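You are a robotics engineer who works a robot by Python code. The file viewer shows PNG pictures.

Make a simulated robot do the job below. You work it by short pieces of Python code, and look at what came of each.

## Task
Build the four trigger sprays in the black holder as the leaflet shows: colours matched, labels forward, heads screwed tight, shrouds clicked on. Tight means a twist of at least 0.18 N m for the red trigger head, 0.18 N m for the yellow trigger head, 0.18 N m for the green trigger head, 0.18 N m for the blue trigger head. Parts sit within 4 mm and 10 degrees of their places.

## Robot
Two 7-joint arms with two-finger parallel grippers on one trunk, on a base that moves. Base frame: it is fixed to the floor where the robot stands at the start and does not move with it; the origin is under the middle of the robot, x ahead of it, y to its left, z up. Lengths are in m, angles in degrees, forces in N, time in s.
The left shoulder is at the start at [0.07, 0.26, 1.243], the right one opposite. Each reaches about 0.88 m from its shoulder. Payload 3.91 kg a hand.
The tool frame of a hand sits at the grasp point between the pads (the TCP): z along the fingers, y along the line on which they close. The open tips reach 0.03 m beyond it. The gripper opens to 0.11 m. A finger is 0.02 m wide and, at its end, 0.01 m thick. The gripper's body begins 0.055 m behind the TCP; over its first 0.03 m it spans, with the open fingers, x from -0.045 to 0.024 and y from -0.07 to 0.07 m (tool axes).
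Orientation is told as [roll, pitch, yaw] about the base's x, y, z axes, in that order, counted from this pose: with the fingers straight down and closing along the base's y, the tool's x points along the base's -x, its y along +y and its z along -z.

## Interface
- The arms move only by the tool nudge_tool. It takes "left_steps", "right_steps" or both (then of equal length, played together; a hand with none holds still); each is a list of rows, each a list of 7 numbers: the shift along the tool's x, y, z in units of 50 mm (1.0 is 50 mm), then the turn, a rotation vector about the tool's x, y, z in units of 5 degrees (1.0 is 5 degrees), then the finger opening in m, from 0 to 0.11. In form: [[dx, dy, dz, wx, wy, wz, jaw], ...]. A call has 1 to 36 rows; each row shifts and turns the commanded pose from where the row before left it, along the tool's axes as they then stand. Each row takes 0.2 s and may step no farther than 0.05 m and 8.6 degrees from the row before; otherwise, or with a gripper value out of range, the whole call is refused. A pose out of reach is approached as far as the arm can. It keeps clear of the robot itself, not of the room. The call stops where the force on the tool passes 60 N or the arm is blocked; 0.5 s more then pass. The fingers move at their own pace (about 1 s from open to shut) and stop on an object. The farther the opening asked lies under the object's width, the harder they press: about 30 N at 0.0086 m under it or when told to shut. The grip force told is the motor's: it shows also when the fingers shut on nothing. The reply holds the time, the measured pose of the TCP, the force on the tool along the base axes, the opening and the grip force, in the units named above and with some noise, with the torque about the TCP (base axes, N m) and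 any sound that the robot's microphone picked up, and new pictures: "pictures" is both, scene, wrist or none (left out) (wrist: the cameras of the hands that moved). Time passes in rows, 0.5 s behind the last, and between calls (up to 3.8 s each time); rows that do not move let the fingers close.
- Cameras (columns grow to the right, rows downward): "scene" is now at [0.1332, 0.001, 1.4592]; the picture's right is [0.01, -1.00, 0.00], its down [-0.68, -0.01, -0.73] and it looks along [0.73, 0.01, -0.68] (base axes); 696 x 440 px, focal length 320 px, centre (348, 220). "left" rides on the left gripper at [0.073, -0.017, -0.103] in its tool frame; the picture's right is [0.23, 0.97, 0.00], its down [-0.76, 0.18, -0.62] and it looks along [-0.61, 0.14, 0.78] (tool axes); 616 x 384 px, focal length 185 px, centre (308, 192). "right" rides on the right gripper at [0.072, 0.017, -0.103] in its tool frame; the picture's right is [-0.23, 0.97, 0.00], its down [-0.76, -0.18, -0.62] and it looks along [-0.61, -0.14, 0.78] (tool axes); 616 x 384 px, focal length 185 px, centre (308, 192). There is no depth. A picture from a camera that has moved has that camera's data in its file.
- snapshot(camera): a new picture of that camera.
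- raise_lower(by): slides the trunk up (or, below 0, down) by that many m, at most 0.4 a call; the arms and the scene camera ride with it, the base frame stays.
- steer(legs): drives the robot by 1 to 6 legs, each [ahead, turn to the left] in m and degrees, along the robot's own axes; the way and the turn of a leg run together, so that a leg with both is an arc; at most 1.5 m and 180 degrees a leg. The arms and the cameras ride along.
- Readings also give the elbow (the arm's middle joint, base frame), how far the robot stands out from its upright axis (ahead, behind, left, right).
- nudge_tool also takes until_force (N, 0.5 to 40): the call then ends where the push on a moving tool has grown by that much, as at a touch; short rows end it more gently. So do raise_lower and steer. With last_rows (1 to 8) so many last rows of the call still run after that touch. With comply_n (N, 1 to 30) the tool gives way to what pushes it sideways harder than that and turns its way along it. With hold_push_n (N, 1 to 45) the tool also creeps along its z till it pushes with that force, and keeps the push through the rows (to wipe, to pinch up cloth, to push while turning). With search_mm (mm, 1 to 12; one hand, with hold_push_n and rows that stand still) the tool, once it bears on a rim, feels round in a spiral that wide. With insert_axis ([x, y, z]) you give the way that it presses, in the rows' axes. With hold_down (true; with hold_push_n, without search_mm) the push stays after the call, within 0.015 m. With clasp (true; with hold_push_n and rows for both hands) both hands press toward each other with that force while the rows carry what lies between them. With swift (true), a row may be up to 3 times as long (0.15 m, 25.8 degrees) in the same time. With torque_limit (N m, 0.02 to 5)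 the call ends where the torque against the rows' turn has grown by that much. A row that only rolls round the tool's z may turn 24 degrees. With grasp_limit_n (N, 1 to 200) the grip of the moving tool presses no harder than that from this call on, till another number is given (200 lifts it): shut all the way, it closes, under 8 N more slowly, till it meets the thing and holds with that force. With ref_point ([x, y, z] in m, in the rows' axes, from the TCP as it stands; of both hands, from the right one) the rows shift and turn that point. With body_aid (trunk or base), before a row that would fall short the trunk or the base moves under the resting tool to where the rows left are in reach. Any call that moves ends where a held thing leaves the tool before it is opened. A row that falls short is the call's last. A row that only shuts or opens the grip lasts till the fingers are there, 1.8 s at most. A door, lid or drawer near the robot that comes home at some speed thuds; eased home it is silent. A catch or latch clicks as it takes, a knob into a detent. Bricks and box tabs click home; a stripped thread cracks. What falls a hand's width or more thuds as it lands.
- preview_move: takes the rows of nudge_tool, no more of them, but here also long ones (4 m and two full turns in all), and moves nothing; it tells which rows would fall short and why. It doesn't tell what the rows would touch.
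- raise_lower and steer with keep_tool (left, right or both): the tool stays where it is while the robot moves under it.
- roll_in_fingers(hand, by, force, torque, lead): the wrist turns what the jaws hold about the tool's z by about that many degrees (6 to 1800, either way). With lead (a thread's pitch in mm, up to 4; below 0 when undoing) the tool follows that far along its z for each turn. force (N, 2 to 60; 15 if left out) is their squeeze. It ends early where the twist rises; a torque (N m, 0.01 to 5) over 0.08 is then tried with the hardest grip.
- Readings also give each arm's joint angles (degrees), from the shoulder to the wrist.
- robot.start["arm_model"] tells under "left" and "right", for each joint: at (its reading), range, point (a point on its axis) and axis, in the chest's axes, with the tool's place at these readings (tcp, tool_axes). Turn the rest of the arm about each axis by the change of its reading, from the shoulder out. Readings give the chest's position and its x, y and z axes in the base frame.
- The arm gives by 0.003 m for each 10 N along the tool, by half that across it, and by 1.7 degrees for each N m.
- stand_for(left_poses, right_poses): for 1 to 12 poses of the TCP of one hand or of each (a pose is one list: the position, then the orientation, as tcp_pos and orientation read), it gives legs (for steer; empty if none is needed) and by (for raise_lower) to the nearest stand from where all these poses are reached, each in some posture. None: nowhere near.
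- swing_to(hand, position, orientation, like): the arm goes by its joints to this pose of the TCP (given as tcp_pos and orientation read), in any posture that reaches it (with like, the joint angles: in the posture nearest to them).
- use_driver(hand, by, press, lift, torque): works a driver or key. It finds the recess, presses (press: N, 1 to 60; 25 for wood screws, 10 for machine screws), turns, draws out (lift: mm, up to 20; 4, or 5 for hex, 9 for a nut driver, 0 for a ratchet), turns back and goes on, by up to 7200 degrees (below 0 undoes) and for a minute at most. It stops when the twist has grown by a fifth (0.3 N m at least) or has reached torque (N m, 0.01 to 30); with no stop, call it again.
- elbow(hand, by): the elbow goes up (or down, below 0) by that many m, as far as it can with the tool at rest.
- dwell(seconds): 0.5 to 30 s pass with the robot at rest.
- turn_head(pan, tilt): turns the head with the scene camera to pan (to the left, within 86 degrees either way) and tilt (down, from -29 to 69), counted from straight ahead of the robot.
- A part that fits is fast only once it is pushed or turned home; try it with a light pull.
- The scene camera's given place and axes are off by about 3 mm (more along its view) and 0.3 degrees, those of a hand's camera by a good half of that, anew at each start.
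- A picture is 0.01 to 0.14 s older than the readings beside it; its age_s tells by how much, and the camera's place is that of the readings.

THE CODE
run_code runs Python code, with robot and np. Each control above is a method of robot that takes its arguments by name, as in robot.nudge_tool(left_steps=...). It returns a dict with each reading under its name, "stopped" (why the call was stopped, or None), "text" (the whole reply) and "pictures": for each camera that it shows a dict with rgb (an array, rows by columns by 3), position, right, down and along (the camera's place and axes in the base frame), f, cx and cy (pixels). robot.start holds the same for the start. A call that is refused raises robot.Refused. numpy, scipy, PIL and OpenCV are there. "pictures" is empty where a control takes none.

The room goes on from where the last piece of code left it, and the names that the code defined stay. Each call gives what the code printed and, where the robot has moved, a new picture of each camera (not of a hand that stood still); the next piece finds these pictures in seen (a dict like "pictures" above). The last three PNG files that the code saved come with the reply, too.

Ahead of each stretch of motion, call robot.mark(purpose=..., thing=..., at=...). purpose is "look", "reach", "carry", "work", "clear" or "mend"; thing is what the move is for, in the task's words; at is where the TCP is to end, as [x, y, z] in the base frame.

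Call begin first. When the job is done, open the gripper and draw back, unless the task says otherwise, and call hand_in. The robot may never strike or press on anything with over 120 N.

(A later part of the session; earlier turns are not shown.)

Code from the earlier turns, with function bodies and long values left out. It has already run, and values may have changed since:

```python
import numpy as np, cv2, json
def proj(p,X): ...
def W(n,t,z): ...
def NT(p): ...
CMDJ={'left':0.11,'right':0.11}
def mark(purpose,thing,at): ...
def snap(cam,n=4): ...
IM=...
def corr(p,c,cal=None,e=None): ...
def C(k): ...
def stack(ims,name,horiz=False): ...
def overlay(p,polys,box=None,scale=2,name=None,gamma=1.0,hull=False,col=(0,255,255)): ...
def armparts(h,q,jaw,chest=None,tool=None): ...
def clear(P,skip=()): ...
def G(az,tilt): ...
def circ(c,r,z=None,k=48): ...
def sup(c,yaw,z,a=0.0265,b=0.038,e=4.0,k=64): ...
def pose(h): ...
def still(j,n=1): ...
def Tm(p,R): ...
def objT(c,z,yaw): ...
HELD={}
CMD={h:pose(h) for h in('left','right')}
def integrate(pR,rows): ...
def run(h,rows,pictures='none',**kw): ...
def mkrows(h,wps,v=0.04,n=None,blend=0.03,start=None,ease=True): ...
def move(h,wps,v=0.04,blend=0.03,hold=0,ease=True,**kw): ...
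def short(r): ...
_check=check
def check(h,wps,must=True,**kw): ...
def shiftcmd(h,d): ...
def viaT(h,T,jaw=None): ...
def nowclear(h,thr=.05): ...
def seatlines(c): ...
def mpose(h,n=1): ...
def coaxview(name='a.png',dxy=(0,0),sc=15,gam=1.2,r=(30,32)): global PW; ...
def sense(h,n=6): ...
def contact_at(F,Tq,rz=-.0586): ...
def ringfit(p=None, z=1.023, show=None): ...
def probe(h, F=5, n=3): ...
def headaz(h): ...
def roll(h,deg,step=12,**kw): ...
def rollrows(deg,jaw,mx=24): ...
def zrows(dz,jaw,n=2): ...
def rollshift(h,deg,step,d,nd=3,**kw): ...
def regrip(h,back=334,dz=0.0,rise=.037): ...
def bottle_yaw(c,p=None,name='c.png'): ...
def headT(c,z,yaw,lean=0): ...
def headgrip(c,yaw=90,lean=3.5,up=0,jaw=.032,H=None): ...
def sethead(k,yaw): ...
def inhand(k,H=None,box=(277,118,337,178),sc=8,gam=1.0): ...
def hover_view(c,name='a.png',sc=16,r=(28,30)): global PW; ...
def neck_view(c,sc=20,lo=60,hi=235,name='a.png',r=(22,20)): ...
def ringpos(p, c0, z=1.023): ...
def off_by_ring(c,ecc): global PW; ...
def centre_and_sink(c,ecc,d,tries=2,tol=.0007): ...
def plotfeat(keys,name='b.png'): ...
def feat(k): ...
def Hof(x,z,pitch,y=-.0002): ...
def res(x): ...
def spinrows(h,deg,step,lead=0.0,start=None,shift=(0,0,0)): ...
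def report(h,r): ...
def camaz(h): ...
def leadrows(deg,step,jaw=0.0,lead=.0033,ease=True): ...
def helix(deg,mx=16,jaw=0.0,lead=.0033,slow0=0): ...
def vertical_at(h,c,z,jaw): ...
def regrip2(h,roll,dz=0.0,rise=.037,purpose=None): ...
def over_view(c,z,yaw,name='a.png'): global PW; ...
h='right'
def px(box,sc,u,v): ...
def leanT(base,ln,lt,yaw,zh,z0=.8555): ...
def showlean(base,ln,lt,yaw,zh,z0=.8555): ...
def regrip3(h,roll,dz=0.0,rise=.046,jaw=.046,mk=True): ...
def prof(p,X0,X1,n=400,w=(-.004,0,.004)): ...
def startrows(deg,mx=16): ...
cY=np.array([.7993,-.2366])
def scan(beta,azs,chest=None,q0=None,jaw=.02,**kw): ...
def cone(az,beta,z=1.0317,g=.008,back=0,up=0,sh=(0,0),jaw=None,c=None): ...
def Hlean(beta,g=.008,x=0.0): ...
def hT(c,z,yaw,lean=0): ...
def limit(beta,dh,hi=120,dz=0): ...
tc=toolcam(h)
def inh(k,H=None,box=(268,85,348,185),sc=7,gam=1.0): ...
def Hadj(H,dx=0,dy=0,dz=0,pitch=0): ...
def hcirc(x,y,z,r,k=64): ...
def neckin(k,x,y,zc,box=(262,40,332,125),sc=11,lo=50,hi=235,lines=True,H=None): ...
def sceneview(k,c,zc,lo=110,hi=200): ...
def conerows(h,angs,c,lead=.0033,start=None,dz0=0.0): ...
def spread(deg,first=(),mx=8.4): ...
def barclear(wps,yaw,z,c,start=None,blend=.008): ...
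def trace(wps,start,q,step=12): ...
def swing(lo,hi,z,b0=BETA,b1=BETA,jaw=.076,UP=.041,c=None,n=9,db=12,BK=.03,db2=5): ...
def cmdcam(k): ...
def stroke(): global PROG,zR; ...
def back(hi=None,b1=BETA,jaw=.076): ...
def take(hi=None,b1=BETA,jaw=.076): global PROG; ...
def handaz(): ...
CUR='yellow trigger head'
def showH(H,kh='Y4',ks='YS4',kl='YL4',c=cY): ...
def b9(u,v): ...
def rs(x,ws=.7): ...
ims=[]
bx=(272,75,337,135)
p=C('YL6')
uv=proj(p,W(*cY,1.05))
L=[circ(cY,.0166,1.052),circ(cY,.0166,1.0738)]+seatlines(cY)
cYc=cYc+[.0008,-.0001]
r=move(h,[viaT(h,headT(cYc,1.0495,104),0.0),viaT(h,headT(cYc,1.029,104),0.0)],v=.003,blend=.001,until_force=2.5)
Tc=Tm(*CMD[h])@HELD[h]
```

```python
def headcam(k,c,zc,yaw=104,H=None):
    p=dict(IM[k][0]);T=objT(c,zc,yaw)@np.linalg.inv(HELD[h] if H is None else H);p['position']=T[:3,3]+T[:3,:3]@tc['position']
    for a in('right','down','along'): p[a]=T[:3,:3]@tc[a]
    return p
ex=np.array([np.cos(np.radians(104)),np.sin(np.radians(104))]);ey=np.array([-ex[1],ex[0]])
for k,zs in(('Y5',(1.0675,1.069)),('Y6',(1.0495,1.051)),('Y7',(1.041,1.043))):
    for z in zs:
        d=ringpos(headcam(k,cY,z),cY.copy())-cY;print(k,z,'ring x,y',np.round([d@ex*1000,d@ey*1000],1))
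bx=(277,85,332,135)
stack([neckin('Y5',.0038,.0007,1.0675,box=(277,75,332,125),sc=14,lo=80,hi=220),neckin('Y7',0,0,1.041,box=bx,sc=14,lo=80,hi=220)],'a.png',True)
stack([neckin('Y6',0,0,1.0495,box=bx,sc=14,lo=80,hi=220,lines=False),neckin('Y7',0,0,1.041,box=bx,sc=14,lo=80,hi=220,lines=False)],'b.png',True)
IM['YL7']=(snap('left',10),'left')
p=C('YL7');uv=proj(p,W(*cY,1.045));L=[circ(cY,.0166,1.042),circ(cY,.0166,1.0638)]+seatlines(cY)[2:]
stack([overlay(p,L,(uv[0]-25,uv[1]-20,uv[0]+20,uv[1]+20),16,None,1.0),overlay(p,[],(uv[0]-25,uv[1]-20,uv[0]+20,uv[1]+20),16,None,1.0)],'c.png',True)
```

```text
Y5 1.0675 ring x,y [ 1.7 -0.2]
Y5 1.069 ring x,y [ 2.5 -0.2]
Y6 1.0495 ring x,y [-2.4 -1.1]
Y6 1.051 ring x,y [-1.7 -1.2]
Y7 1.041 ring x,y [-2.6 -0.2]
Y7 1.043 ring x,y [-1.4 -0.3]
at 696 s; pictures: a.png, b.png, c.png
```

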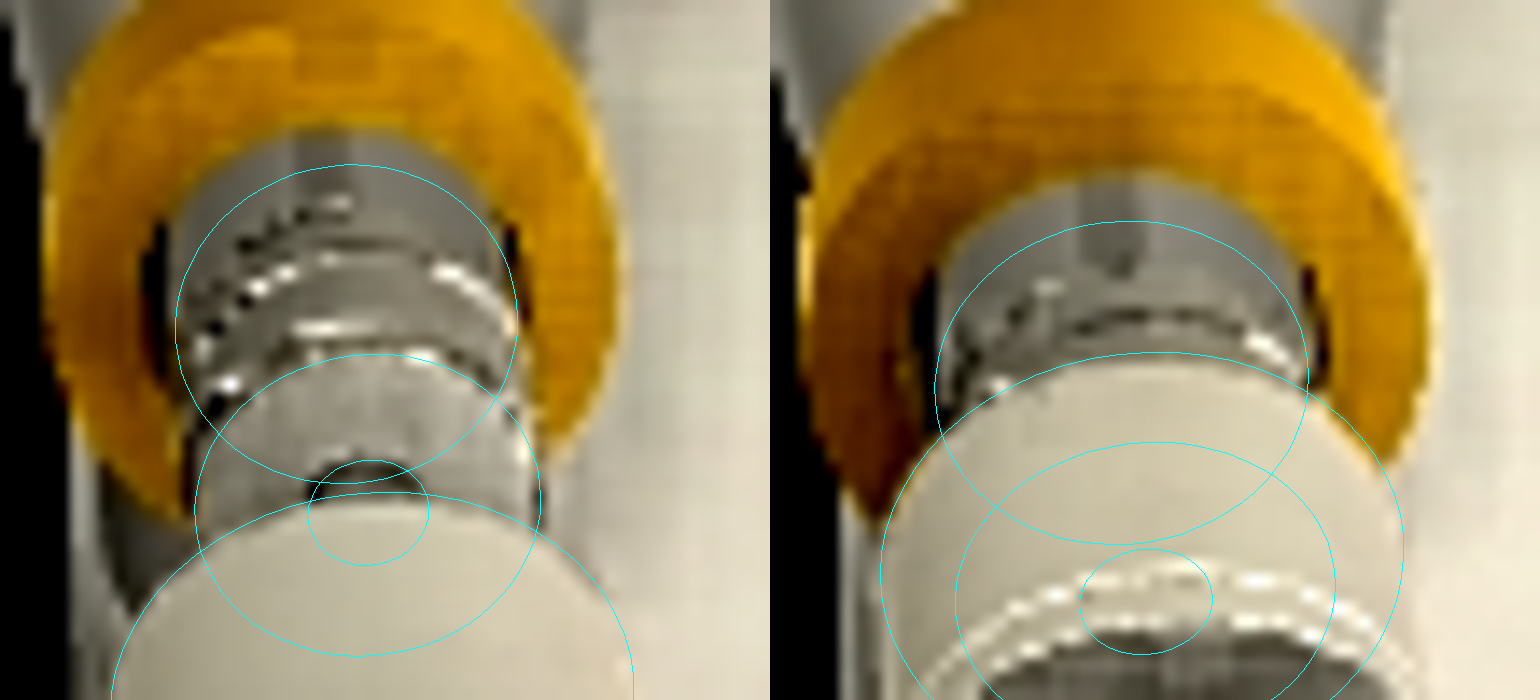

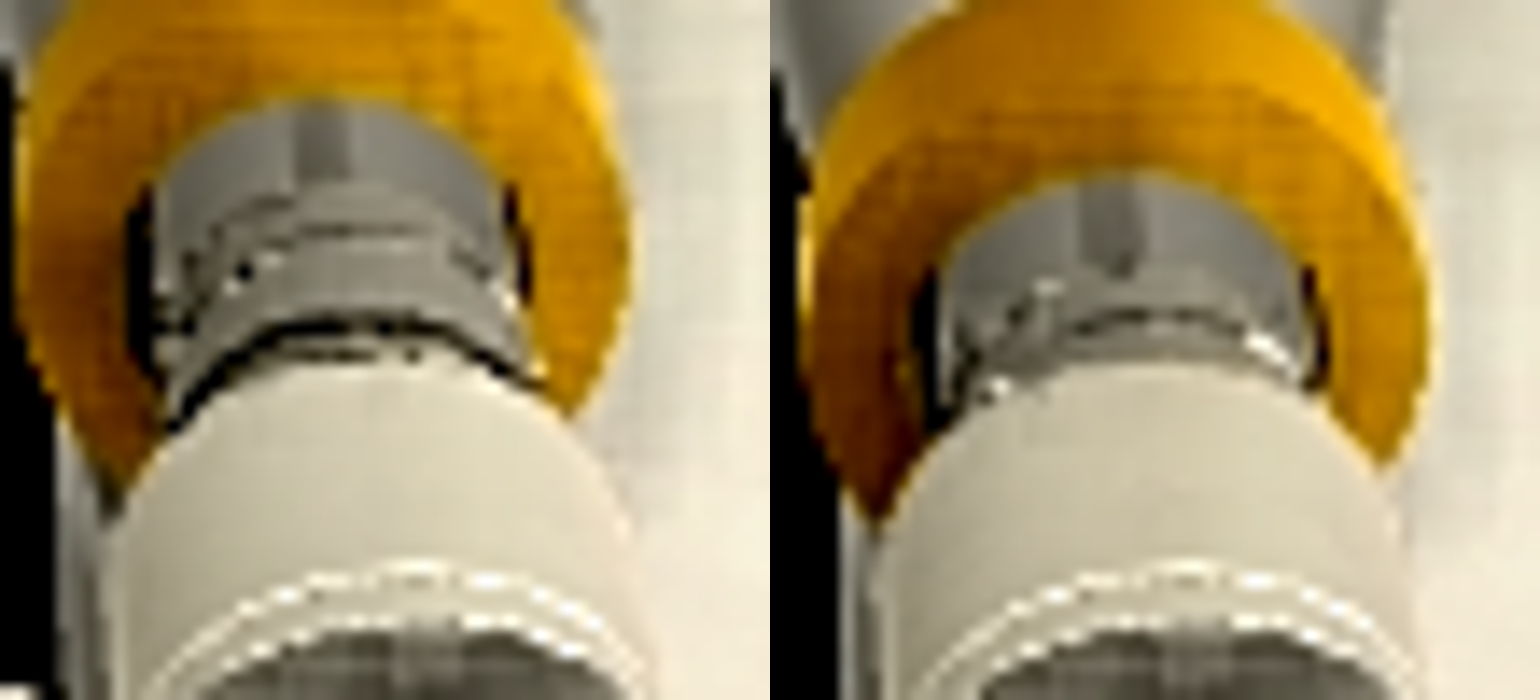

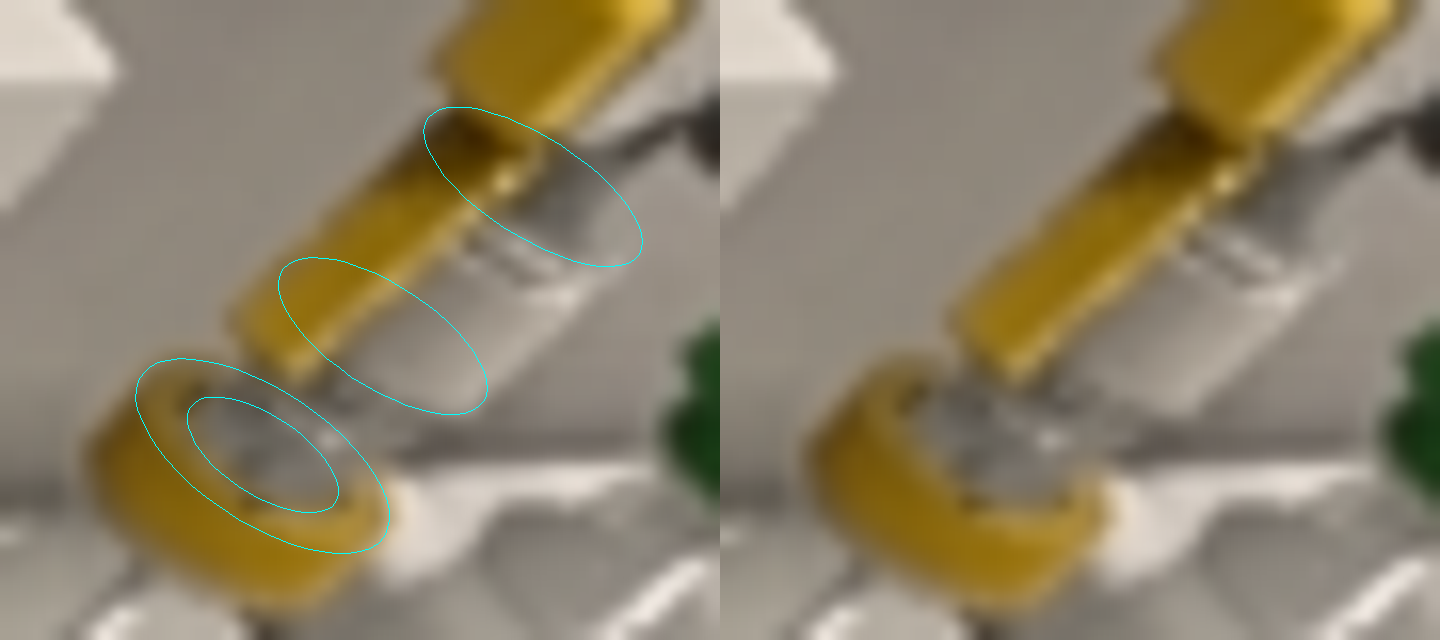

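```python
c1=cYc+(-.0012*ex+.0002*ey)
r=move(h,[viaT(h,headT(cYc,1.0458,104),0.0),viaT(h,headT(c1,1.0458,104),0.0)],v=.002,blend=0,ease=False)
cYc=c1
r=move(h,[viaT(h,headT(cYc,1.029,104),0.0)],v=.003,until_force=2.5);report(h,r)
Tc=Tm(*CMD[h])@HELD[h];print(NT(Tc[:3,3]))
IM['Y8']=(snap(h,10),h);IM['YS8']=(snap('scene',10),'scene')
stack([inh(k,box=(272,75,342,220),sc=6,gam=1.6) for k in('Y7','Y8')],'a.png',True)
sceneview('YS8',cY,1.0317,90,230)
z=Tc[2,3]-.0022;d=ringpos(headcam('Y8',cY,z),cY.copy())-cY;print(z,'ring x,y',np.round([d@ex*1000,d@ey*1000],1))
```

```text
t 696.4 stopped: None
  right [ 0.8008 -0.2424  1.1063] F [-0.1  0.3 -0.8] T [-0.01 -0.04  0.02] gap 0.0193 gf 30.0 q [94.2, 18.7, -109.4, 85.7, -52.0, 15.7, 64.6]
   right joints allow a turn about the tool's z of : [120.0, -250.0]
  actual-cmd right [-1.6 -0.4 -1.7] [-0.07 -0.17  0.3 ]
t 698.4 stopped: stopped in row 7 (right hand): the force on the tool changed by as much as was asked; the commanded pose now lies on the row's line, as far along as the tool got
  right [ 0.8023 -0.2424  1.094 ] F [0.  0.4 1. ] T [-0.02  0.04 -0.01] gap 0.0193 gf 29.7 q [92.9, 18.3, -109.7, 84.6, -51.5, 15.2, 63.7]
   right joints allow a turn about the tool's z of : [120.0, -250.0]
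   stopped in row 7 (right hand) : the force on the tool changed by as much as was asked; the commanded pose now lies on the row's line, as far along as the tool got
  (on the line) actual-cmd right [-0.2 -0.6  0.1] [-0.25 -0.18  0.3 ]
nozzle az 104.3 head [ 0.7988 -0.2357  1.0318] tcp z 1.094 Tz -0.01
[ 0.7989 -0.2348  1.0318]
1.0296213740458016 ring x,y [-1.6 -0.7]
at 698 s; pictures: scene, right, a.png, b.png
```

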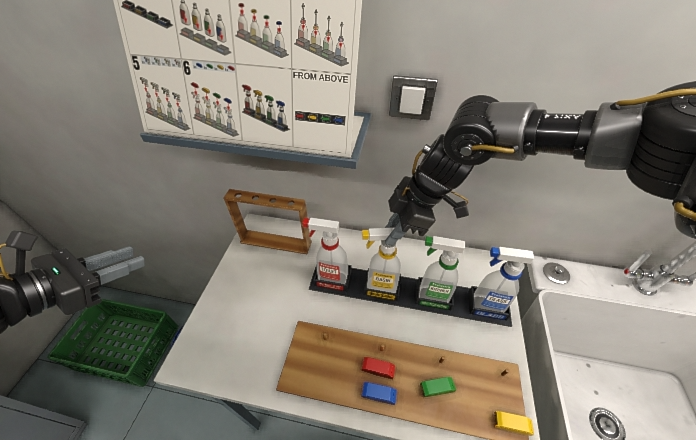

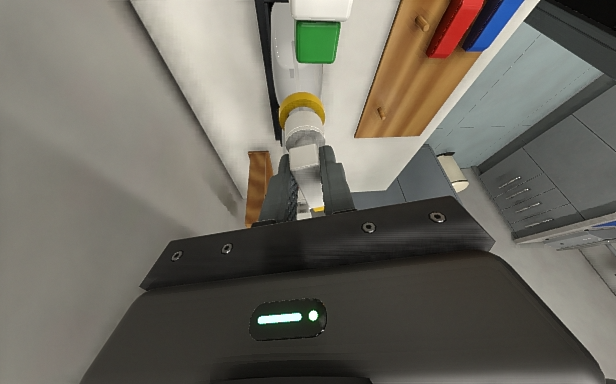

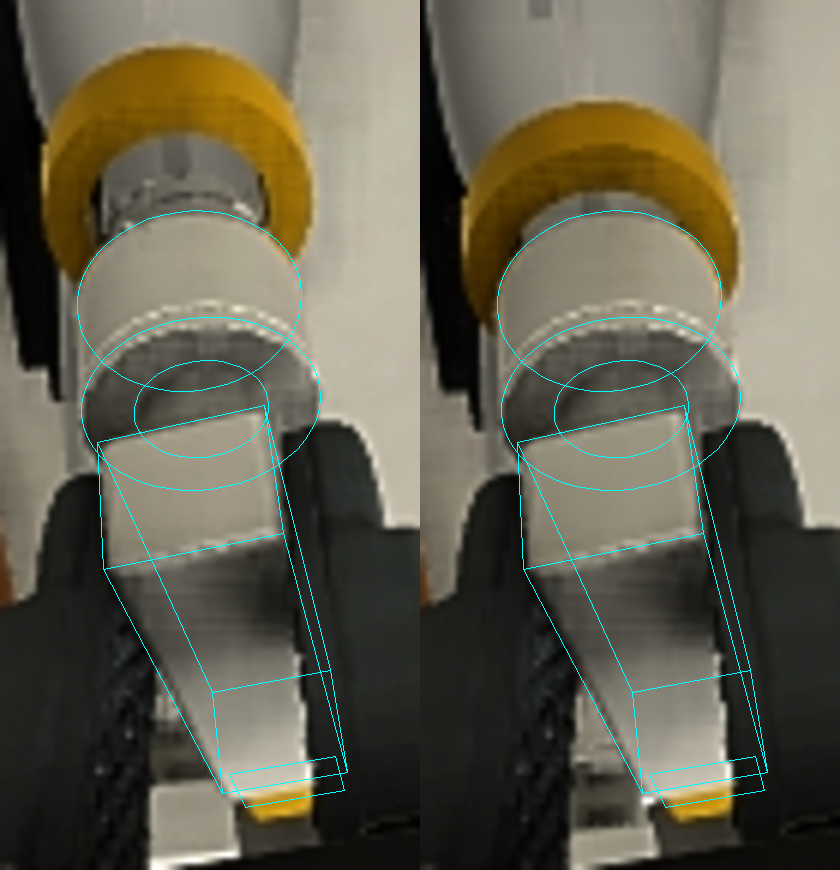

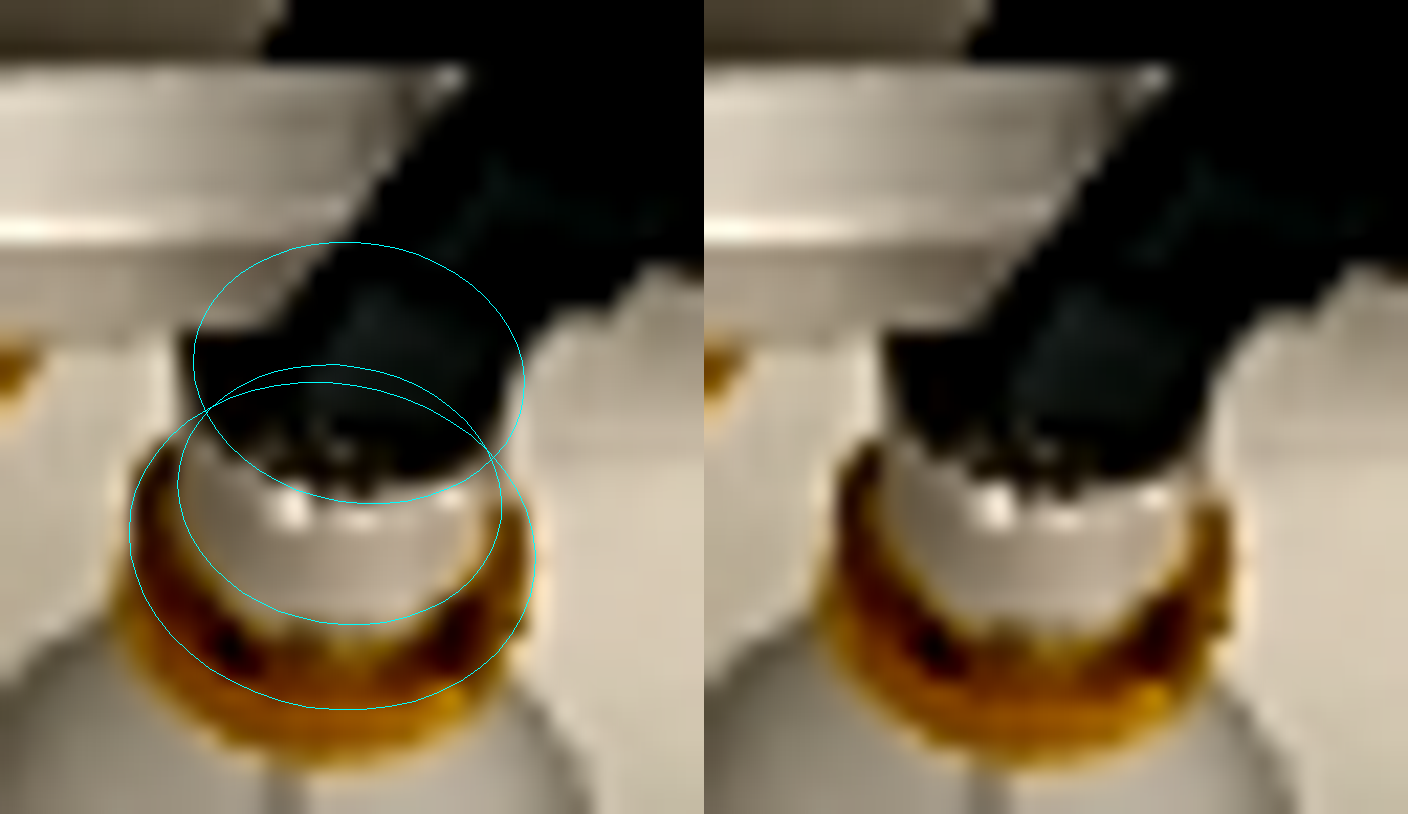

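```python
cYa=np.array([.7988,-.2346])
rows=conerows(h,spread(104,(2,2,3,3,4,6)),cYa)
print(robot.preview_move(right_steps=rows)['text'][:300])
check(h,[(*integrate(CMD[h],rows[:k]),0.02) for k in (6,9,12,15,len(rows))],skip=('bot_yellow','nip_yellow','rng_yellow'),blend=0,must=False)
mark('work',CUR,integrate(CMD[h],rows)[0])
r=run(h,conerows(h,[0],cYa,dz0=.0017)+still(0.0,3));print(r[h+'_mean force'])
```

```text
right hand would fall short: row 16, 17 (row 16: joint 5, 7 at its end (1 is at the shoulder); short by 0.002 m and 5.0 degrees; another posture of the arm reaches the last pose; with body_aid the robot looks for a place from which the rows are in reach)
 near: {} ikerr 15.8 q [ 82.  10. -90.  90. -83. -27. 171.]
   right hand would fall short: row 14 (row 14: joint 5, 7 at its end (1 is at the shoulder); short by 0.002 m and 5.0 degrees; another posture of the arm reaches the last pose; with body_aid the robot looks for a place from which the rows are in reach)
t 699.2 stopped: None
  right [ 0.8023 -0.2428  1.0939] F [-0.4  1.1  4.7] T [-0.02  0.08  0.02] gap 0.0193 gf 30.2 q [92.9, 18.4, -109.7, 84.5, -51.4, 15.2, 63.6]
   right_mean force : [0.24, 0.26, 4.85]
   right joints allow a turn about the tool's z of : [120.0, -250.0]
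  actual-cmd right [-0.2 -0.9  1.6] [-0.15 -0.2   0.31]
[0.24, 0.26, 4.85]
at 699 s; pictures: scene
```

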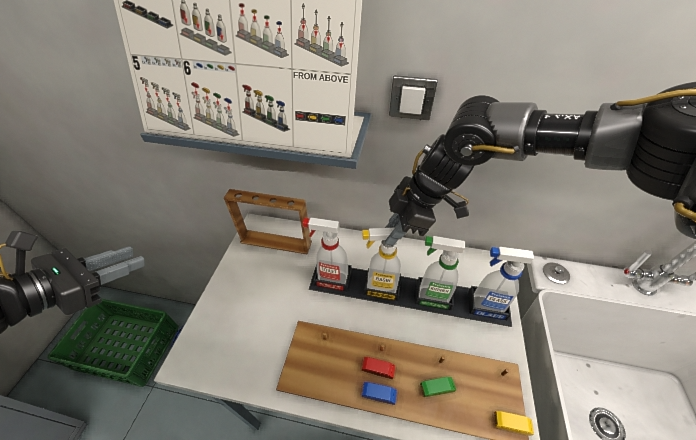

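```python
rows=conerows(h,spread(86,(2,2,3,3,4,6)),cYa)
t=robot.preview_move(right_steps=rows)['text'];assert t.startswith('every'),t
r=run(h,rows,until_force=10);report(h,r)
PROG=86
IM['Y9']=(snap(h,8),h)
stack([inh(k,box=(272,75,342,220),sc=6,gam=1.6) for k in('Y8','Y9')],'a.png',True)
cYv=np.array([.7992,-.2360])
def vswing(c,az0,az1,z,jaw=.046,rise=.047,pull=.03):
    n=int(np.ceil(abs(az1-az0)/24));w=[]
    for a in np.linspace(az0,az1,n+1)[1:-1]:
        s=np.clip((a+10)/45,0,1)*np.clip((az1-8-a)/40,0,1)
        w.append((W(c[0]-pull*s*.8,c[1]-pull*s*.6,z+rise),G(a,0),jaw))
    return w+[(W(*c,z+rise),G(az1,0),jaw)]
p0,R0=CMD[h];zT=1.0317-.0033*110/360+.0565
w=[(p0-R0[:,2]*.012+[0,0,.026],R0,.046)]+[(W(*cYv,zT+.047),G(-150,0),.046)]+vswing(cYv,-150,174,zT)+[(W(*cYv,zT),G(174,0),.046)]
CMDJ[h]=.046
q=check(h,w,skip=('bot_yellow','nip_yellow','rng_yellow'),blend=.008,must=False)
print(barclear(w,18,1.031,cYv))
CMDJ[h]=0.0
```

```text
t 702.6 stopped: None
  right [ 0.7897 -0.238   1.0947] F [ 0.6 -0.6  4.3] T [-0.05 -0.07  0.02] gap 0.0193 gf 30.5 q [88.6, 12.4, -101.0, 98.9, -73.1, -25.2, 164.7]
   right joints allow a turn about the tool's z of : [10.0, -350.0]
  actual-cmd right [-0.7 -0.3  2.2] [ 0.15 -0.3   0.32]
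nozzle az 18.3 head [ 0.7982 -0.2348  1.0315] tcp z 1.0947 Tz 0.02
 near: {'shelf': (-1, 'cam', 0.71), 'top_green': (33, 'f1', 0.6), 'leaflet': (11, 'cam', 0.71)} ikerr 0.0 q [ 110.   -7. -146.   84.  -33.   25. -163.]
   every row is in reach
[ 9 12 12 12 12 14 15 15 15 15 16 16 16 17 17 17 17 17 17 17 17 17 17 17 17 17 17 17 17 16 16 16 16 16 15 15 15 15 15 15 15 14 14 14 14 14 14 14 14 14 14 14 14
 14 14 14 14 14 14 14 14 14 14 14 14 14 14 14 14 14 14 14 14 14 14 14 14 14 14 14 14 14 14 14 14 14 14 14 14 14 14 14 14 14 14 14 14 14 14 14 14 14 14 14 14 14
 14 14 14 14 14 14 14 14 14 14 14 14 14 14 15 15 15 15 15 15 15 15 15 15 15 16 16 16 16 16 16 16 16 16 16 16 16 16 16 16 16 16 16 15 15 16 16 15 15 16 16 16 17
 17 17 18 18 18 18 19 19 20 20 20 20 19 19 19 18 18 18 17 17 17 16 16 16 16 15 15 15 15 15 14 14 14 14 14 14 14 14 14 14 14 14 14 14 14 14 14 14 14 14 14 14 14
 14 14 14 14 14 14 14 14 14 14 14 14 14 14 14 14 14 14 14 14 14 14 14 14 14 14 14 14 14 14 14 14 14 14 14 14 14 14 14 14 14 14 15 15 15 15 15 15 12  7  7  7  7
  7]
at 703 s; pictures: scene, right, a.png
```

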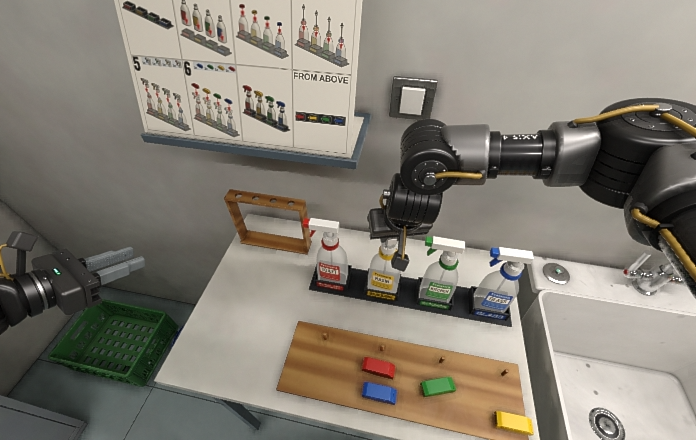

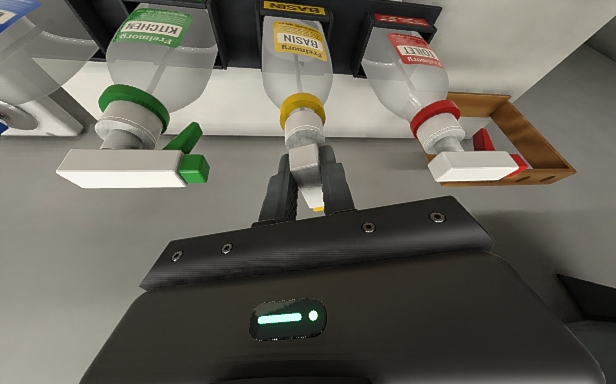

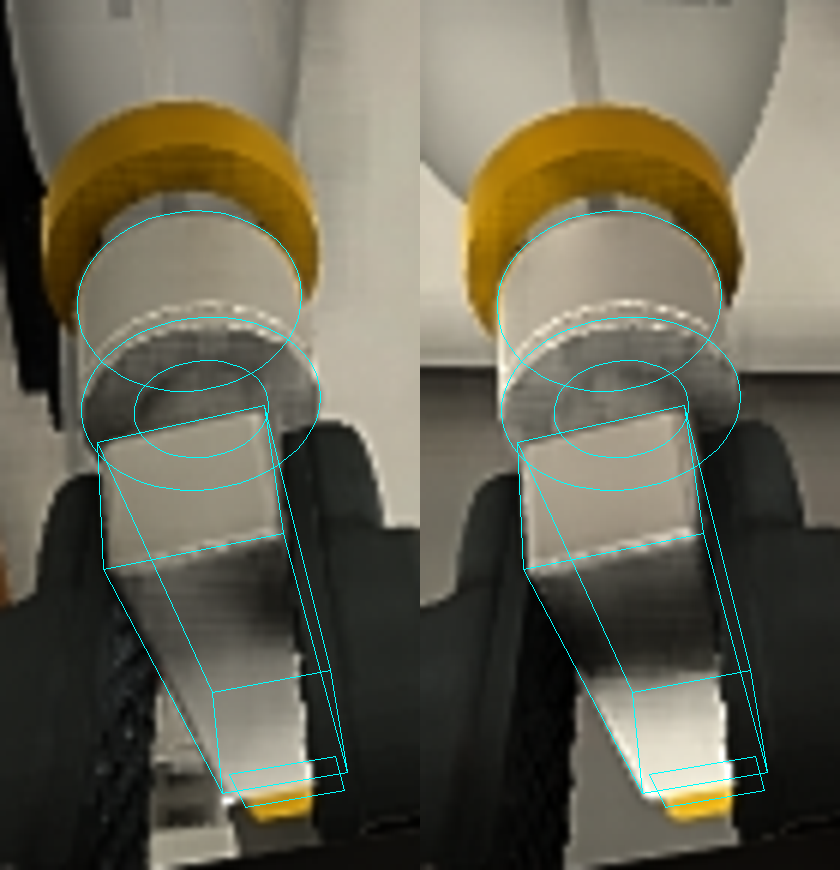

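```python
def vswing(c,az0,az1,z,jaw=.046,rise=.047,pull=.058):
    n=int(np.ceil(abs(az1-az0)/15));w=[]
    for a in np.linspace(az0,az1,n+1)[1:-1]:
        s=np.clip((a+50)/70,0,1)*np.clip((az1-4-a)/50,0,1)
        w.append((W(c[0]-pull*s*.92,c[1]-pull*s*.38,z+rise),G(a,0),jaw))
    return w+[(W(*c,z+rise),G(az1,0),jaw)]
SKY=('bot_yellow','nip_yellow','rng_yellow')
w=[(p0-R0[:,2]*.012+[0,0,.026],R0,.046)]+[(W(*cYv,zT+.047),G(-140,0),.046)]+vswing(cYv,-140,174,zT)
CMDJ[h]=.046
q=_check(h,w+[(W(*cYv,zT),G(174,0),.046)],skip=SKY,blend=.008,start=CMD[h],pv=False)
for a in range(170,-180,-15):
    cl=clear({k:v for k,v in armparts(h,q,.02,None,(W(*cYv,zT),G(a,0))).items() if k in('f1','f2','body','motor','j7','cam','cable')},SKY)
    print(a,{k:(round(v*1000),pk) for k,(v,pk) in cl.items() if v<.03})
rows=mkrows(h,w,.085,blend=.008);print(len(rows),robot.preview_move(right_steps=rows)['text'][:200])
CMDJ[h]=0.0
```

```text
near: {'shelf': (10, 'motor', 0.36), 'leaflet': (23, 'motor', 0.36)} ikerr 0.0 q [ 110.   -7. -146.   84.  -33.   25. -163.]
170 {}
155 {}
140 {}
125 {}
110 {'shelf': (17, 'cam')}
95 {'shelf': (15, 'cable')}
80 {'shelf': (16, 'cam')}
65 {'shelf': (17, 'cam')}
50 {'shelf': (25, 'cam')}
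35 {}
20 {}
5 {}
-10 {}
-25 {}
-40 {}
-55 {}
-70 {}
-85 {}
-100 {}
-115 {}
-130 {}
-145 {}
-160 {}
-175 {}
26 every row is in reach
at 703 s; pictures: scene
```

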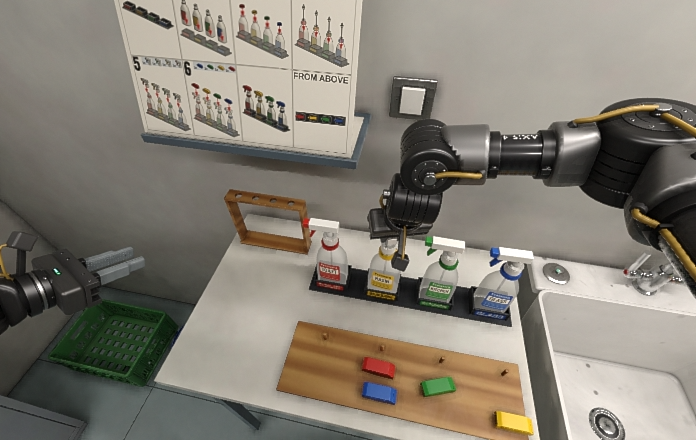

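```python
def vswing(c,az0,az1,z,jaw=.046,rise=.047,pull=.056):
    n=int(np.ceil(abs(az1-az0)/15));w=[]
    for a in np.linspace(az0,az1,n+1)[1:-1]:
        s=np.clip((a-az0)/150,0,1)**.7*np.clip((az1-4-a)/50,0,1)
        w.append((W(c[0]-pull*s*.92,c[1]-pull*s*.38,z+rise),G(a,0),jaw))
    return w+[(W(*c,z+rise),G(az1,0),jaw)]
w=[(p0-R0[:,2]*.012+[0,0,.026],R0,.046)]+[(W(*(cYv-[.008,.004]),zT+.047),G(-140,0),.046)]+vswing(cYv,-140,174,zT)[1:]
CMDJ[h]=.046
q=_check(h,w+[(W(*cYv,zT),G(174,0),.046)],skip=SKY,blend=.008,start=CMD[h],pv=False)
print(barclear(w,18,1.031,cYv).min())
rows=mkrows(h,w[:1],.02,ease=False)+mkrows(h,w[1:],.08,blend=.008,start=w[0][:2])
t=robot.preview_move(right_steps=rows)['text'];print(len(rows));assert t.startswith('every'),t
mark('reach',CUR,W(*cYv,zT))
r=run(h,still(.046,1)+rows,swift=True);nowclear(h);print(r['right_elbow'])
over_view(cYv,1.031,18,'a.png')
```

```text
near: {'shelf': (13, 'cam', 0.72), 'leaflet': (26, 'cam', 0.72)} ikerr 0.0 q [ 110.   -7. -146.   84.  -33.   25. -163.]
9
29
t 709.8 stopped: None
  right [ 0.7992 -0.2355  1.1348] F [1.1 0.2 0.9] T [0.   0.04 0.04] gap 0.0463 gf 0.1 q [111.6, -1.7, -135.1, 84.8, -45.4, 25.1, -168.2]
   right joints allow a turn about the tool's z of : [350.0, -10.0]
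  actual-cmd right [-0.5 -0.9  1.2] [0.5  0.03 0.35]
{'shelf': (20, 'body'), 'nip_yellow': (49, 'f2'), 'top_green': (47, 'f2'), 'leaflet': (34, 'motor')}
[0.7786, -0.1981, 1.5259]
tcp [ 0.7987 -0.2369  1.1354] axis [ 0.0006 -0.0087  1.    ] cmd [ 0.7992 -0.236   1.1342]
at 710 s; pictures: scene, right, a.png
```

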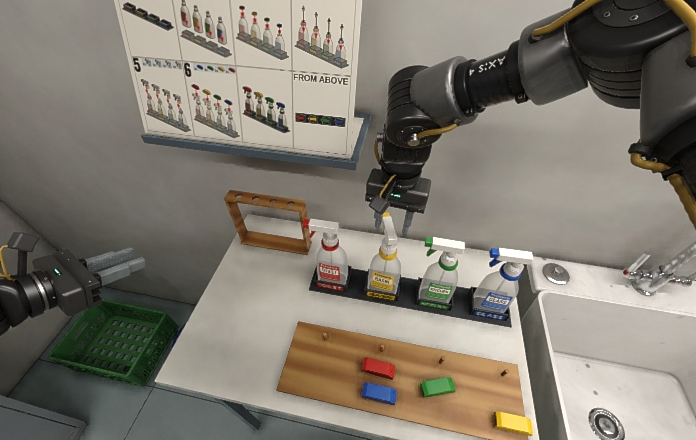

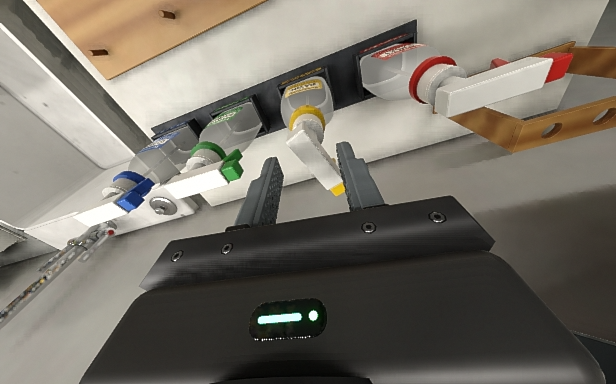

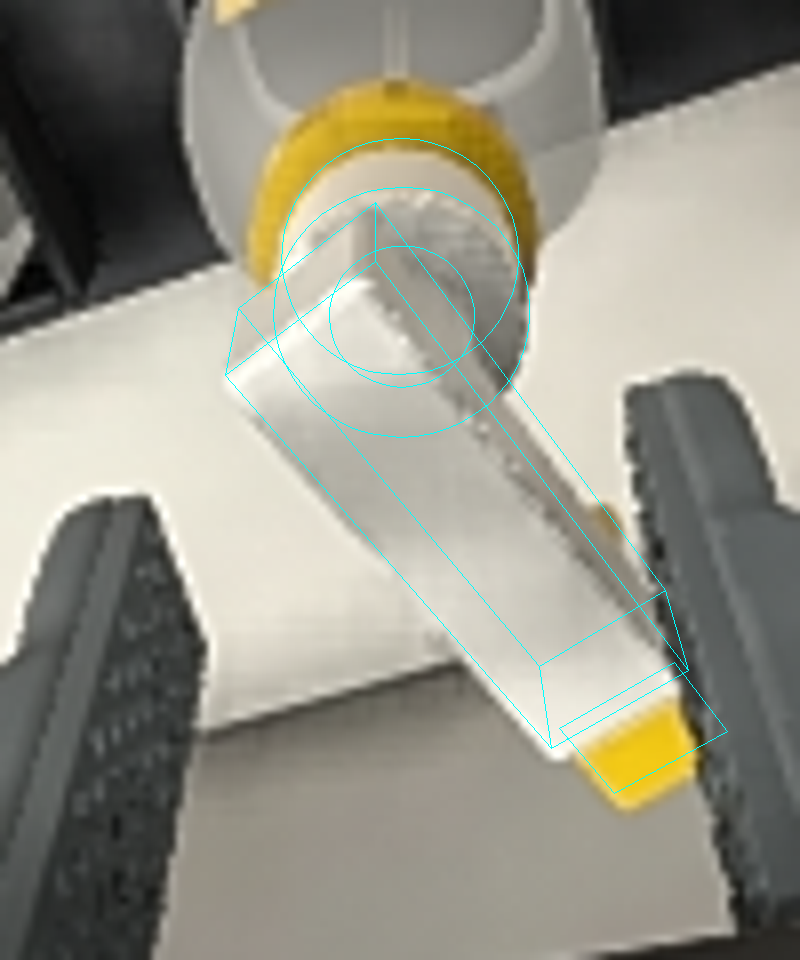

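```python
cYv=cYv+[.0005,-.0003]
r=move(h,[(W(*cYv,zT-.001),G(174,0),.046)],v=.02);assert np.linalg.norm(r[h+'_contact_force'])<3.5
mark('work',CUR,CMD[h][0])
r=run(h,still(0.0,1),grasp_limit_n=14);assert .018<r[h+'_finger_gap']<.0215
HELD[h]=Hof(0,.056,0);PROG=110
rows=helix(336);t=robot.preview_move(right_steps=[[0,0,0,0,0,x[5],0] for x in rows])['text'];assert t.startswith('every'),t
r=run(h,rows,swift=True,grasp_limit_n=200,torque_limit=.12);report(h,r);print(camaz(h));assert not r['stopped']
PROG+=336
p0,R0=CMD[h];zT=1.0317-.0033*470/360+.056
w=[(p0+[0,0,.044],R0,.046)]+vswing(cYv,-162,174,zT,pull=.06)[1:]
CMDJ[h]=.046
q=_check(h,w+[(W(*cYv,zT),G(174,0),.046)],skip=SKY,blend=.008,start=CMD[h],pv=False)
print(barclear(w,18,1.0276,cYv).min())
rows=mkrows(h,w[:1],.022,ease=False)+mkrows(h,w[1:],.09,blend=.008,start=w[0][:2])
t=robot.preview_move(right_steps=rows)['text'];print(len(rows),t[:100]);CMDJ[h]=0.0
over_view(cYv,1.0276,18,'a.png')
```

```text
t 710.9 stopped: None
  right [ 0.7975 -0.2355  1.0856] F [ 0.  -0.6  0.4] T [-0.01 -0.02 -0.01] gap 0.0463 gf 0.0 q [106.0, -2.8, -137.0, 82.2, -43.6, 21.5, -168.7]
   right joints allow a turn about the tool's z of : [360.0, -10.0]
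  actual-cmd right [-2.   1.   0.9] [ 0.5  -0.04  0.14]
t 713.2 stopped: None
  right [ 0.7998 -0.2369  1.0862] F [-0.1 -0.5  0.5] T [-0.02  0.02 -0.03] gap 0.0196 gf 14.8 q [106.0, -2.9, -137.0, 81.9, -43.7, 21.8, -168.8]
   right_mean force : [-0.07, 0.02, 0.17]
   right joints allow a turn about the tool's z of : [360.0, -10.0]
  actual-cmd right [-2.4  0.3  0.4] [0.37 0.03 0.17]
t 718.1 stopped: None
  right [ 0.7986 -0.2367  1.0841] F [ 0.4 -0.3  0. ] T [-0.   -0.01 -0.01] gap 0.0192 gf 29.8 q [91.7, 4.5, -106.8, 74.8, -74.2, 5.9, 150.6]
   right joints allow a turn about the tool's z of : [20.0, -340.0]
  actual-cmd right [-1.6 -0.2  2.1] [0.03 0.01 0.42]
nozzle az 18.4 head [ 0.7982 -0.2366  1.0292] tcp z 1.0841 Tz -0.01
-161.9999999999999
 near: {'shelf': (11, 'motor', 0.04), 'leaflet': (27, 'motor', 0.04)} ikerr 0.0 q [ 109.   -7. -146.   83.  -33.   25. -163.]
7
27 every row is in reach
tcp [ 0.7981 -0.2365  1.0852] axis [ 0.0001 -0.0006  1.    ] cmd [ 0.7997 -0.2363  1.0831]
at 718 s; pictures: scene, right, a.png
```

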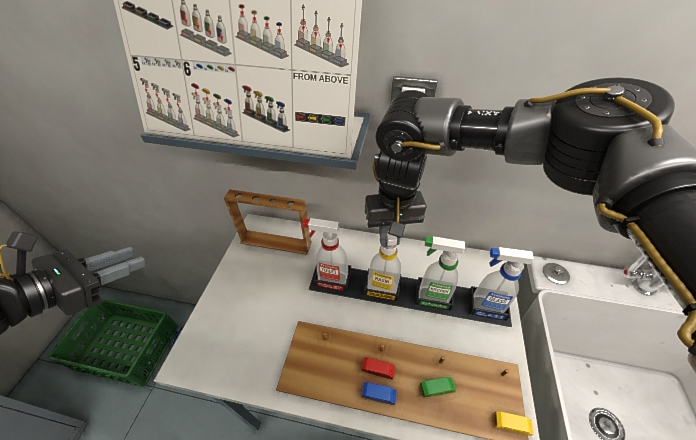

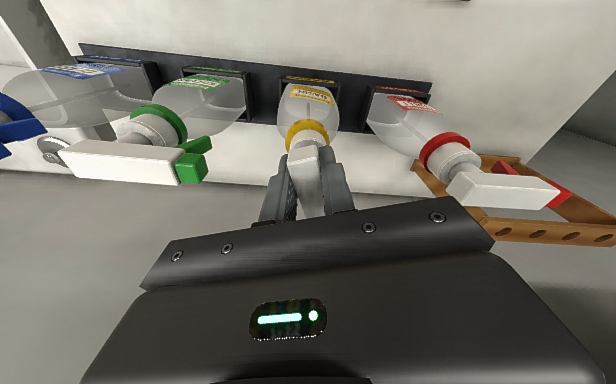

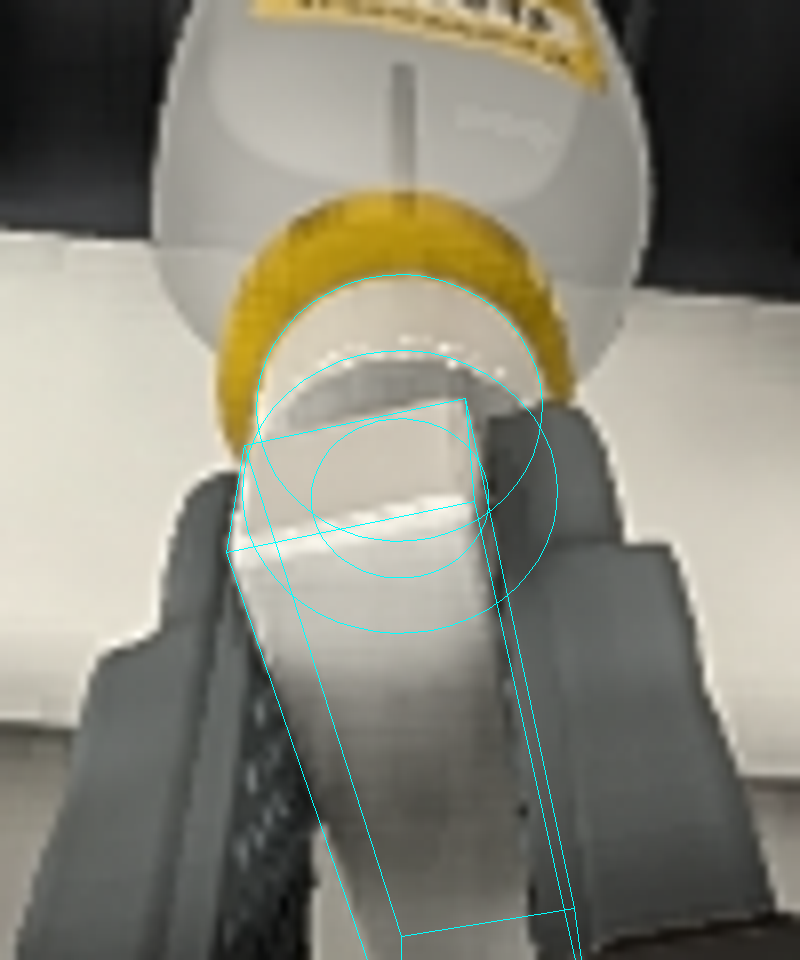

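```python
shiftcmd(h,(-1.4,0,1.2));p0,R0=CMD[h];cYv=np.array([.7988,-.2364])
w=[(p0+W(-.012,-.004,.044),R0,.046)]+vswing(cYv,-162,174,zT,pull=.062)[2:]
CMDJ[h]=.046
q=_check(h,w+[(W(*cYv,zT),G(174,0),.046)],skip=SKY,blend=.008,start=CMD[h],pv=False)
print(barclear(w,18,1.0276,cYv).min())
rows=mkrows(h,w[:1],.024,ease=False)+mkrows(h,w[1:],.09,blend=.008,start=w[0][:2])+mkrows(h,[(W(*cYv,zT),G(174,0),.046)],.018,start=w[-1][:2],ease=False)
t=robot.preview_move(right_steps=rows)['text'];print(len(rows));assert t.startswith('every'),t
mark('reach',CUR,W(*cYv,zT))
r=run(h,still(.046,1)+rows,swift=True);assert not r['stopped'] and not short(r) and np.linalg.norm(r[h+'_contact_force'])<3.5
mark('work',CUR,CMD[h][0])
r=run(h,still(0.0,1),grasp_limit_n=14);assert .018<r[h+'_finger_gap']<.0215
PROG=470
r=run(h,helix(232),swift=True,grasp_limit_n=200,torque_limit=.12);report(h,r);print(camaz(h))
if not r['stopped']:
    r=run(h,leadrows(38,1.9),torque_limit=.24);report(h,r);print(camaz(h))
```

```text
near: {'shelf': (15, 'motor', 0.02), 'leaflet': (31, 'cam', 0.66)} ikerr 0.0 q [ 109.   -7. -146.   83.  -33.   25. -163.]
7
29
t 724.9 stopped: None
  right [ 0.7997 -0.2359  1.0834] F [-0.2  0.3  0.1] T [ 0.02 -0.02  0.02] gap 0.0462 gf 0.0 q [106.0, -2.8, -137.3, 81.8, -43.5, 22.0, -169.1]
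   right joints allow a turn about the tool's z of : [360.0, -10.0]
  actual-cmd right [ 0.2 -1.  -0.5] [0.4  0.19 0.43]
t 727.2 stopped: None
  right [ 0.7993 -0.2357  1.0838] F [1.1 0.5 0.2] T [-0.05 -0.02  0.02] gap 0.0194 gf 14.7 q [106.0, -3.0, -137.3, 81.7, -43.6, 22.2, -169.2]
   right_mean force : [-0.22, 0.08, 0.24]
   right joints allow a turn about the tool's z of : [360.0, -10.0]
  actual-cmd right [-0.2 -0.9 -0.1] [0.22 0.18 0.53]
t 730.9 stopped: None
  right [ 0.7998 -0.2361  1.0828] F [1.  0.2 0.1] T [-0.02 -0.1   0.  ] gap 0.019 gf 29.8 q [93.9, 3.7, -112.3, 75.9, -69.2, 8.8, 49.0]
   right joints allow a turn about the tool's z of : [130.0, -240.0]
  actual-cmd right [ 0.3 -0.5  1.1] [-0.03 -0.24  0.2 ]
nozzle az 122.2 head [ 0.7995 -0.2368  1.0264] tcp z 1.0828 Tz 0.0
-58.00000000000001
t 736.6 stopped: stopped in row 16 (right hand): the torque grew by the amount asked; the commanded pose is now the measured one
  right [ 0.7994 -0.2354  1.0807] F [ 0.2 -0.6  0.6] T [-0.05  0.01  0.04] gap 0.019 gf 30.2 q [93.3, 3.7, -110.4, 74.8, -71.3, 8.4, 76.0]
   right joints allow a turn about the tool's z of : [100.0, -270.0]
   stopped in row 16 (right hand) : the torque grew by the amount asked; the commanded pose is now the measured one
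  (on the line) actual-cmd right [0.4 1.  0.6] [-0.2   0.11  0.02]
nozzle az 94.0 head [ 0.7993 -0.2356  1.0256] tcp z 1.0807 Tz 0.04
-86.02499999999995
at 737 s; pictures: scene, right
```

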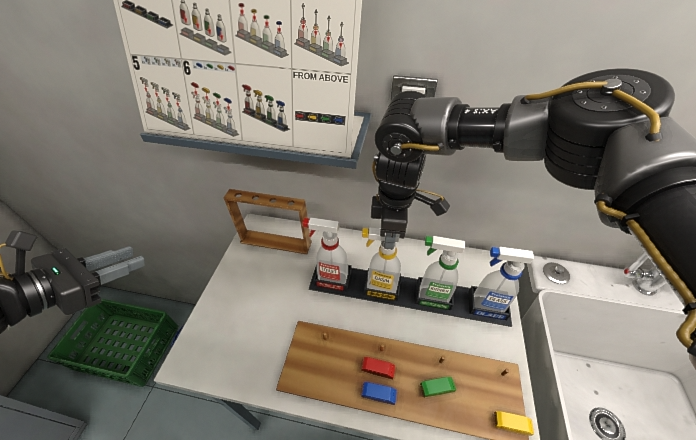

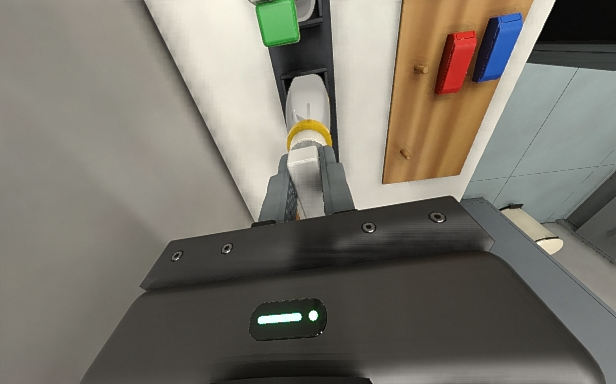

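```python
CMD[h]=(np.mean([pose(h)[0] for _ in range(3)]+[np.array(r['right_tcp_pos'])],0),pose(h)[1])
r=run(h,leadrows(6.5,1.1),torque_limit=.36);report(h,r)
p=corr(snap(h,6),h)
ims=[]
for yw in (178,173):
    L=[sup(cY,yw,z) for z in (.886,.95,)]
    ims.append(overlay(p,L,(262,60,352,140),8,None,0.8))
stack(ims,'a.png',True)
```

```text
t 739.1 stopped: None
  right [ 0.7994 -0.2356  1.0807] F [-0.1 -0.5  0.4] T [-0.03  0.02  0.31] gap 0.019 gf 29.9 q [94.3, 3.4, -112.6, 75.4, -69.3, 9.7, 82.8]
   right joints allow a turn about the tool's z of : [90.0, -270.0]
  actual-cmd right [ 0.2 -0.9  0.2] [ 0.03 -0.03  0.71]
nozzle az 88.2 head [ 0.7996 -0.2365  1.0256] tcp z 1.0807 Tz 0.31
at 739 s; pictures: scene, right, a.png
```

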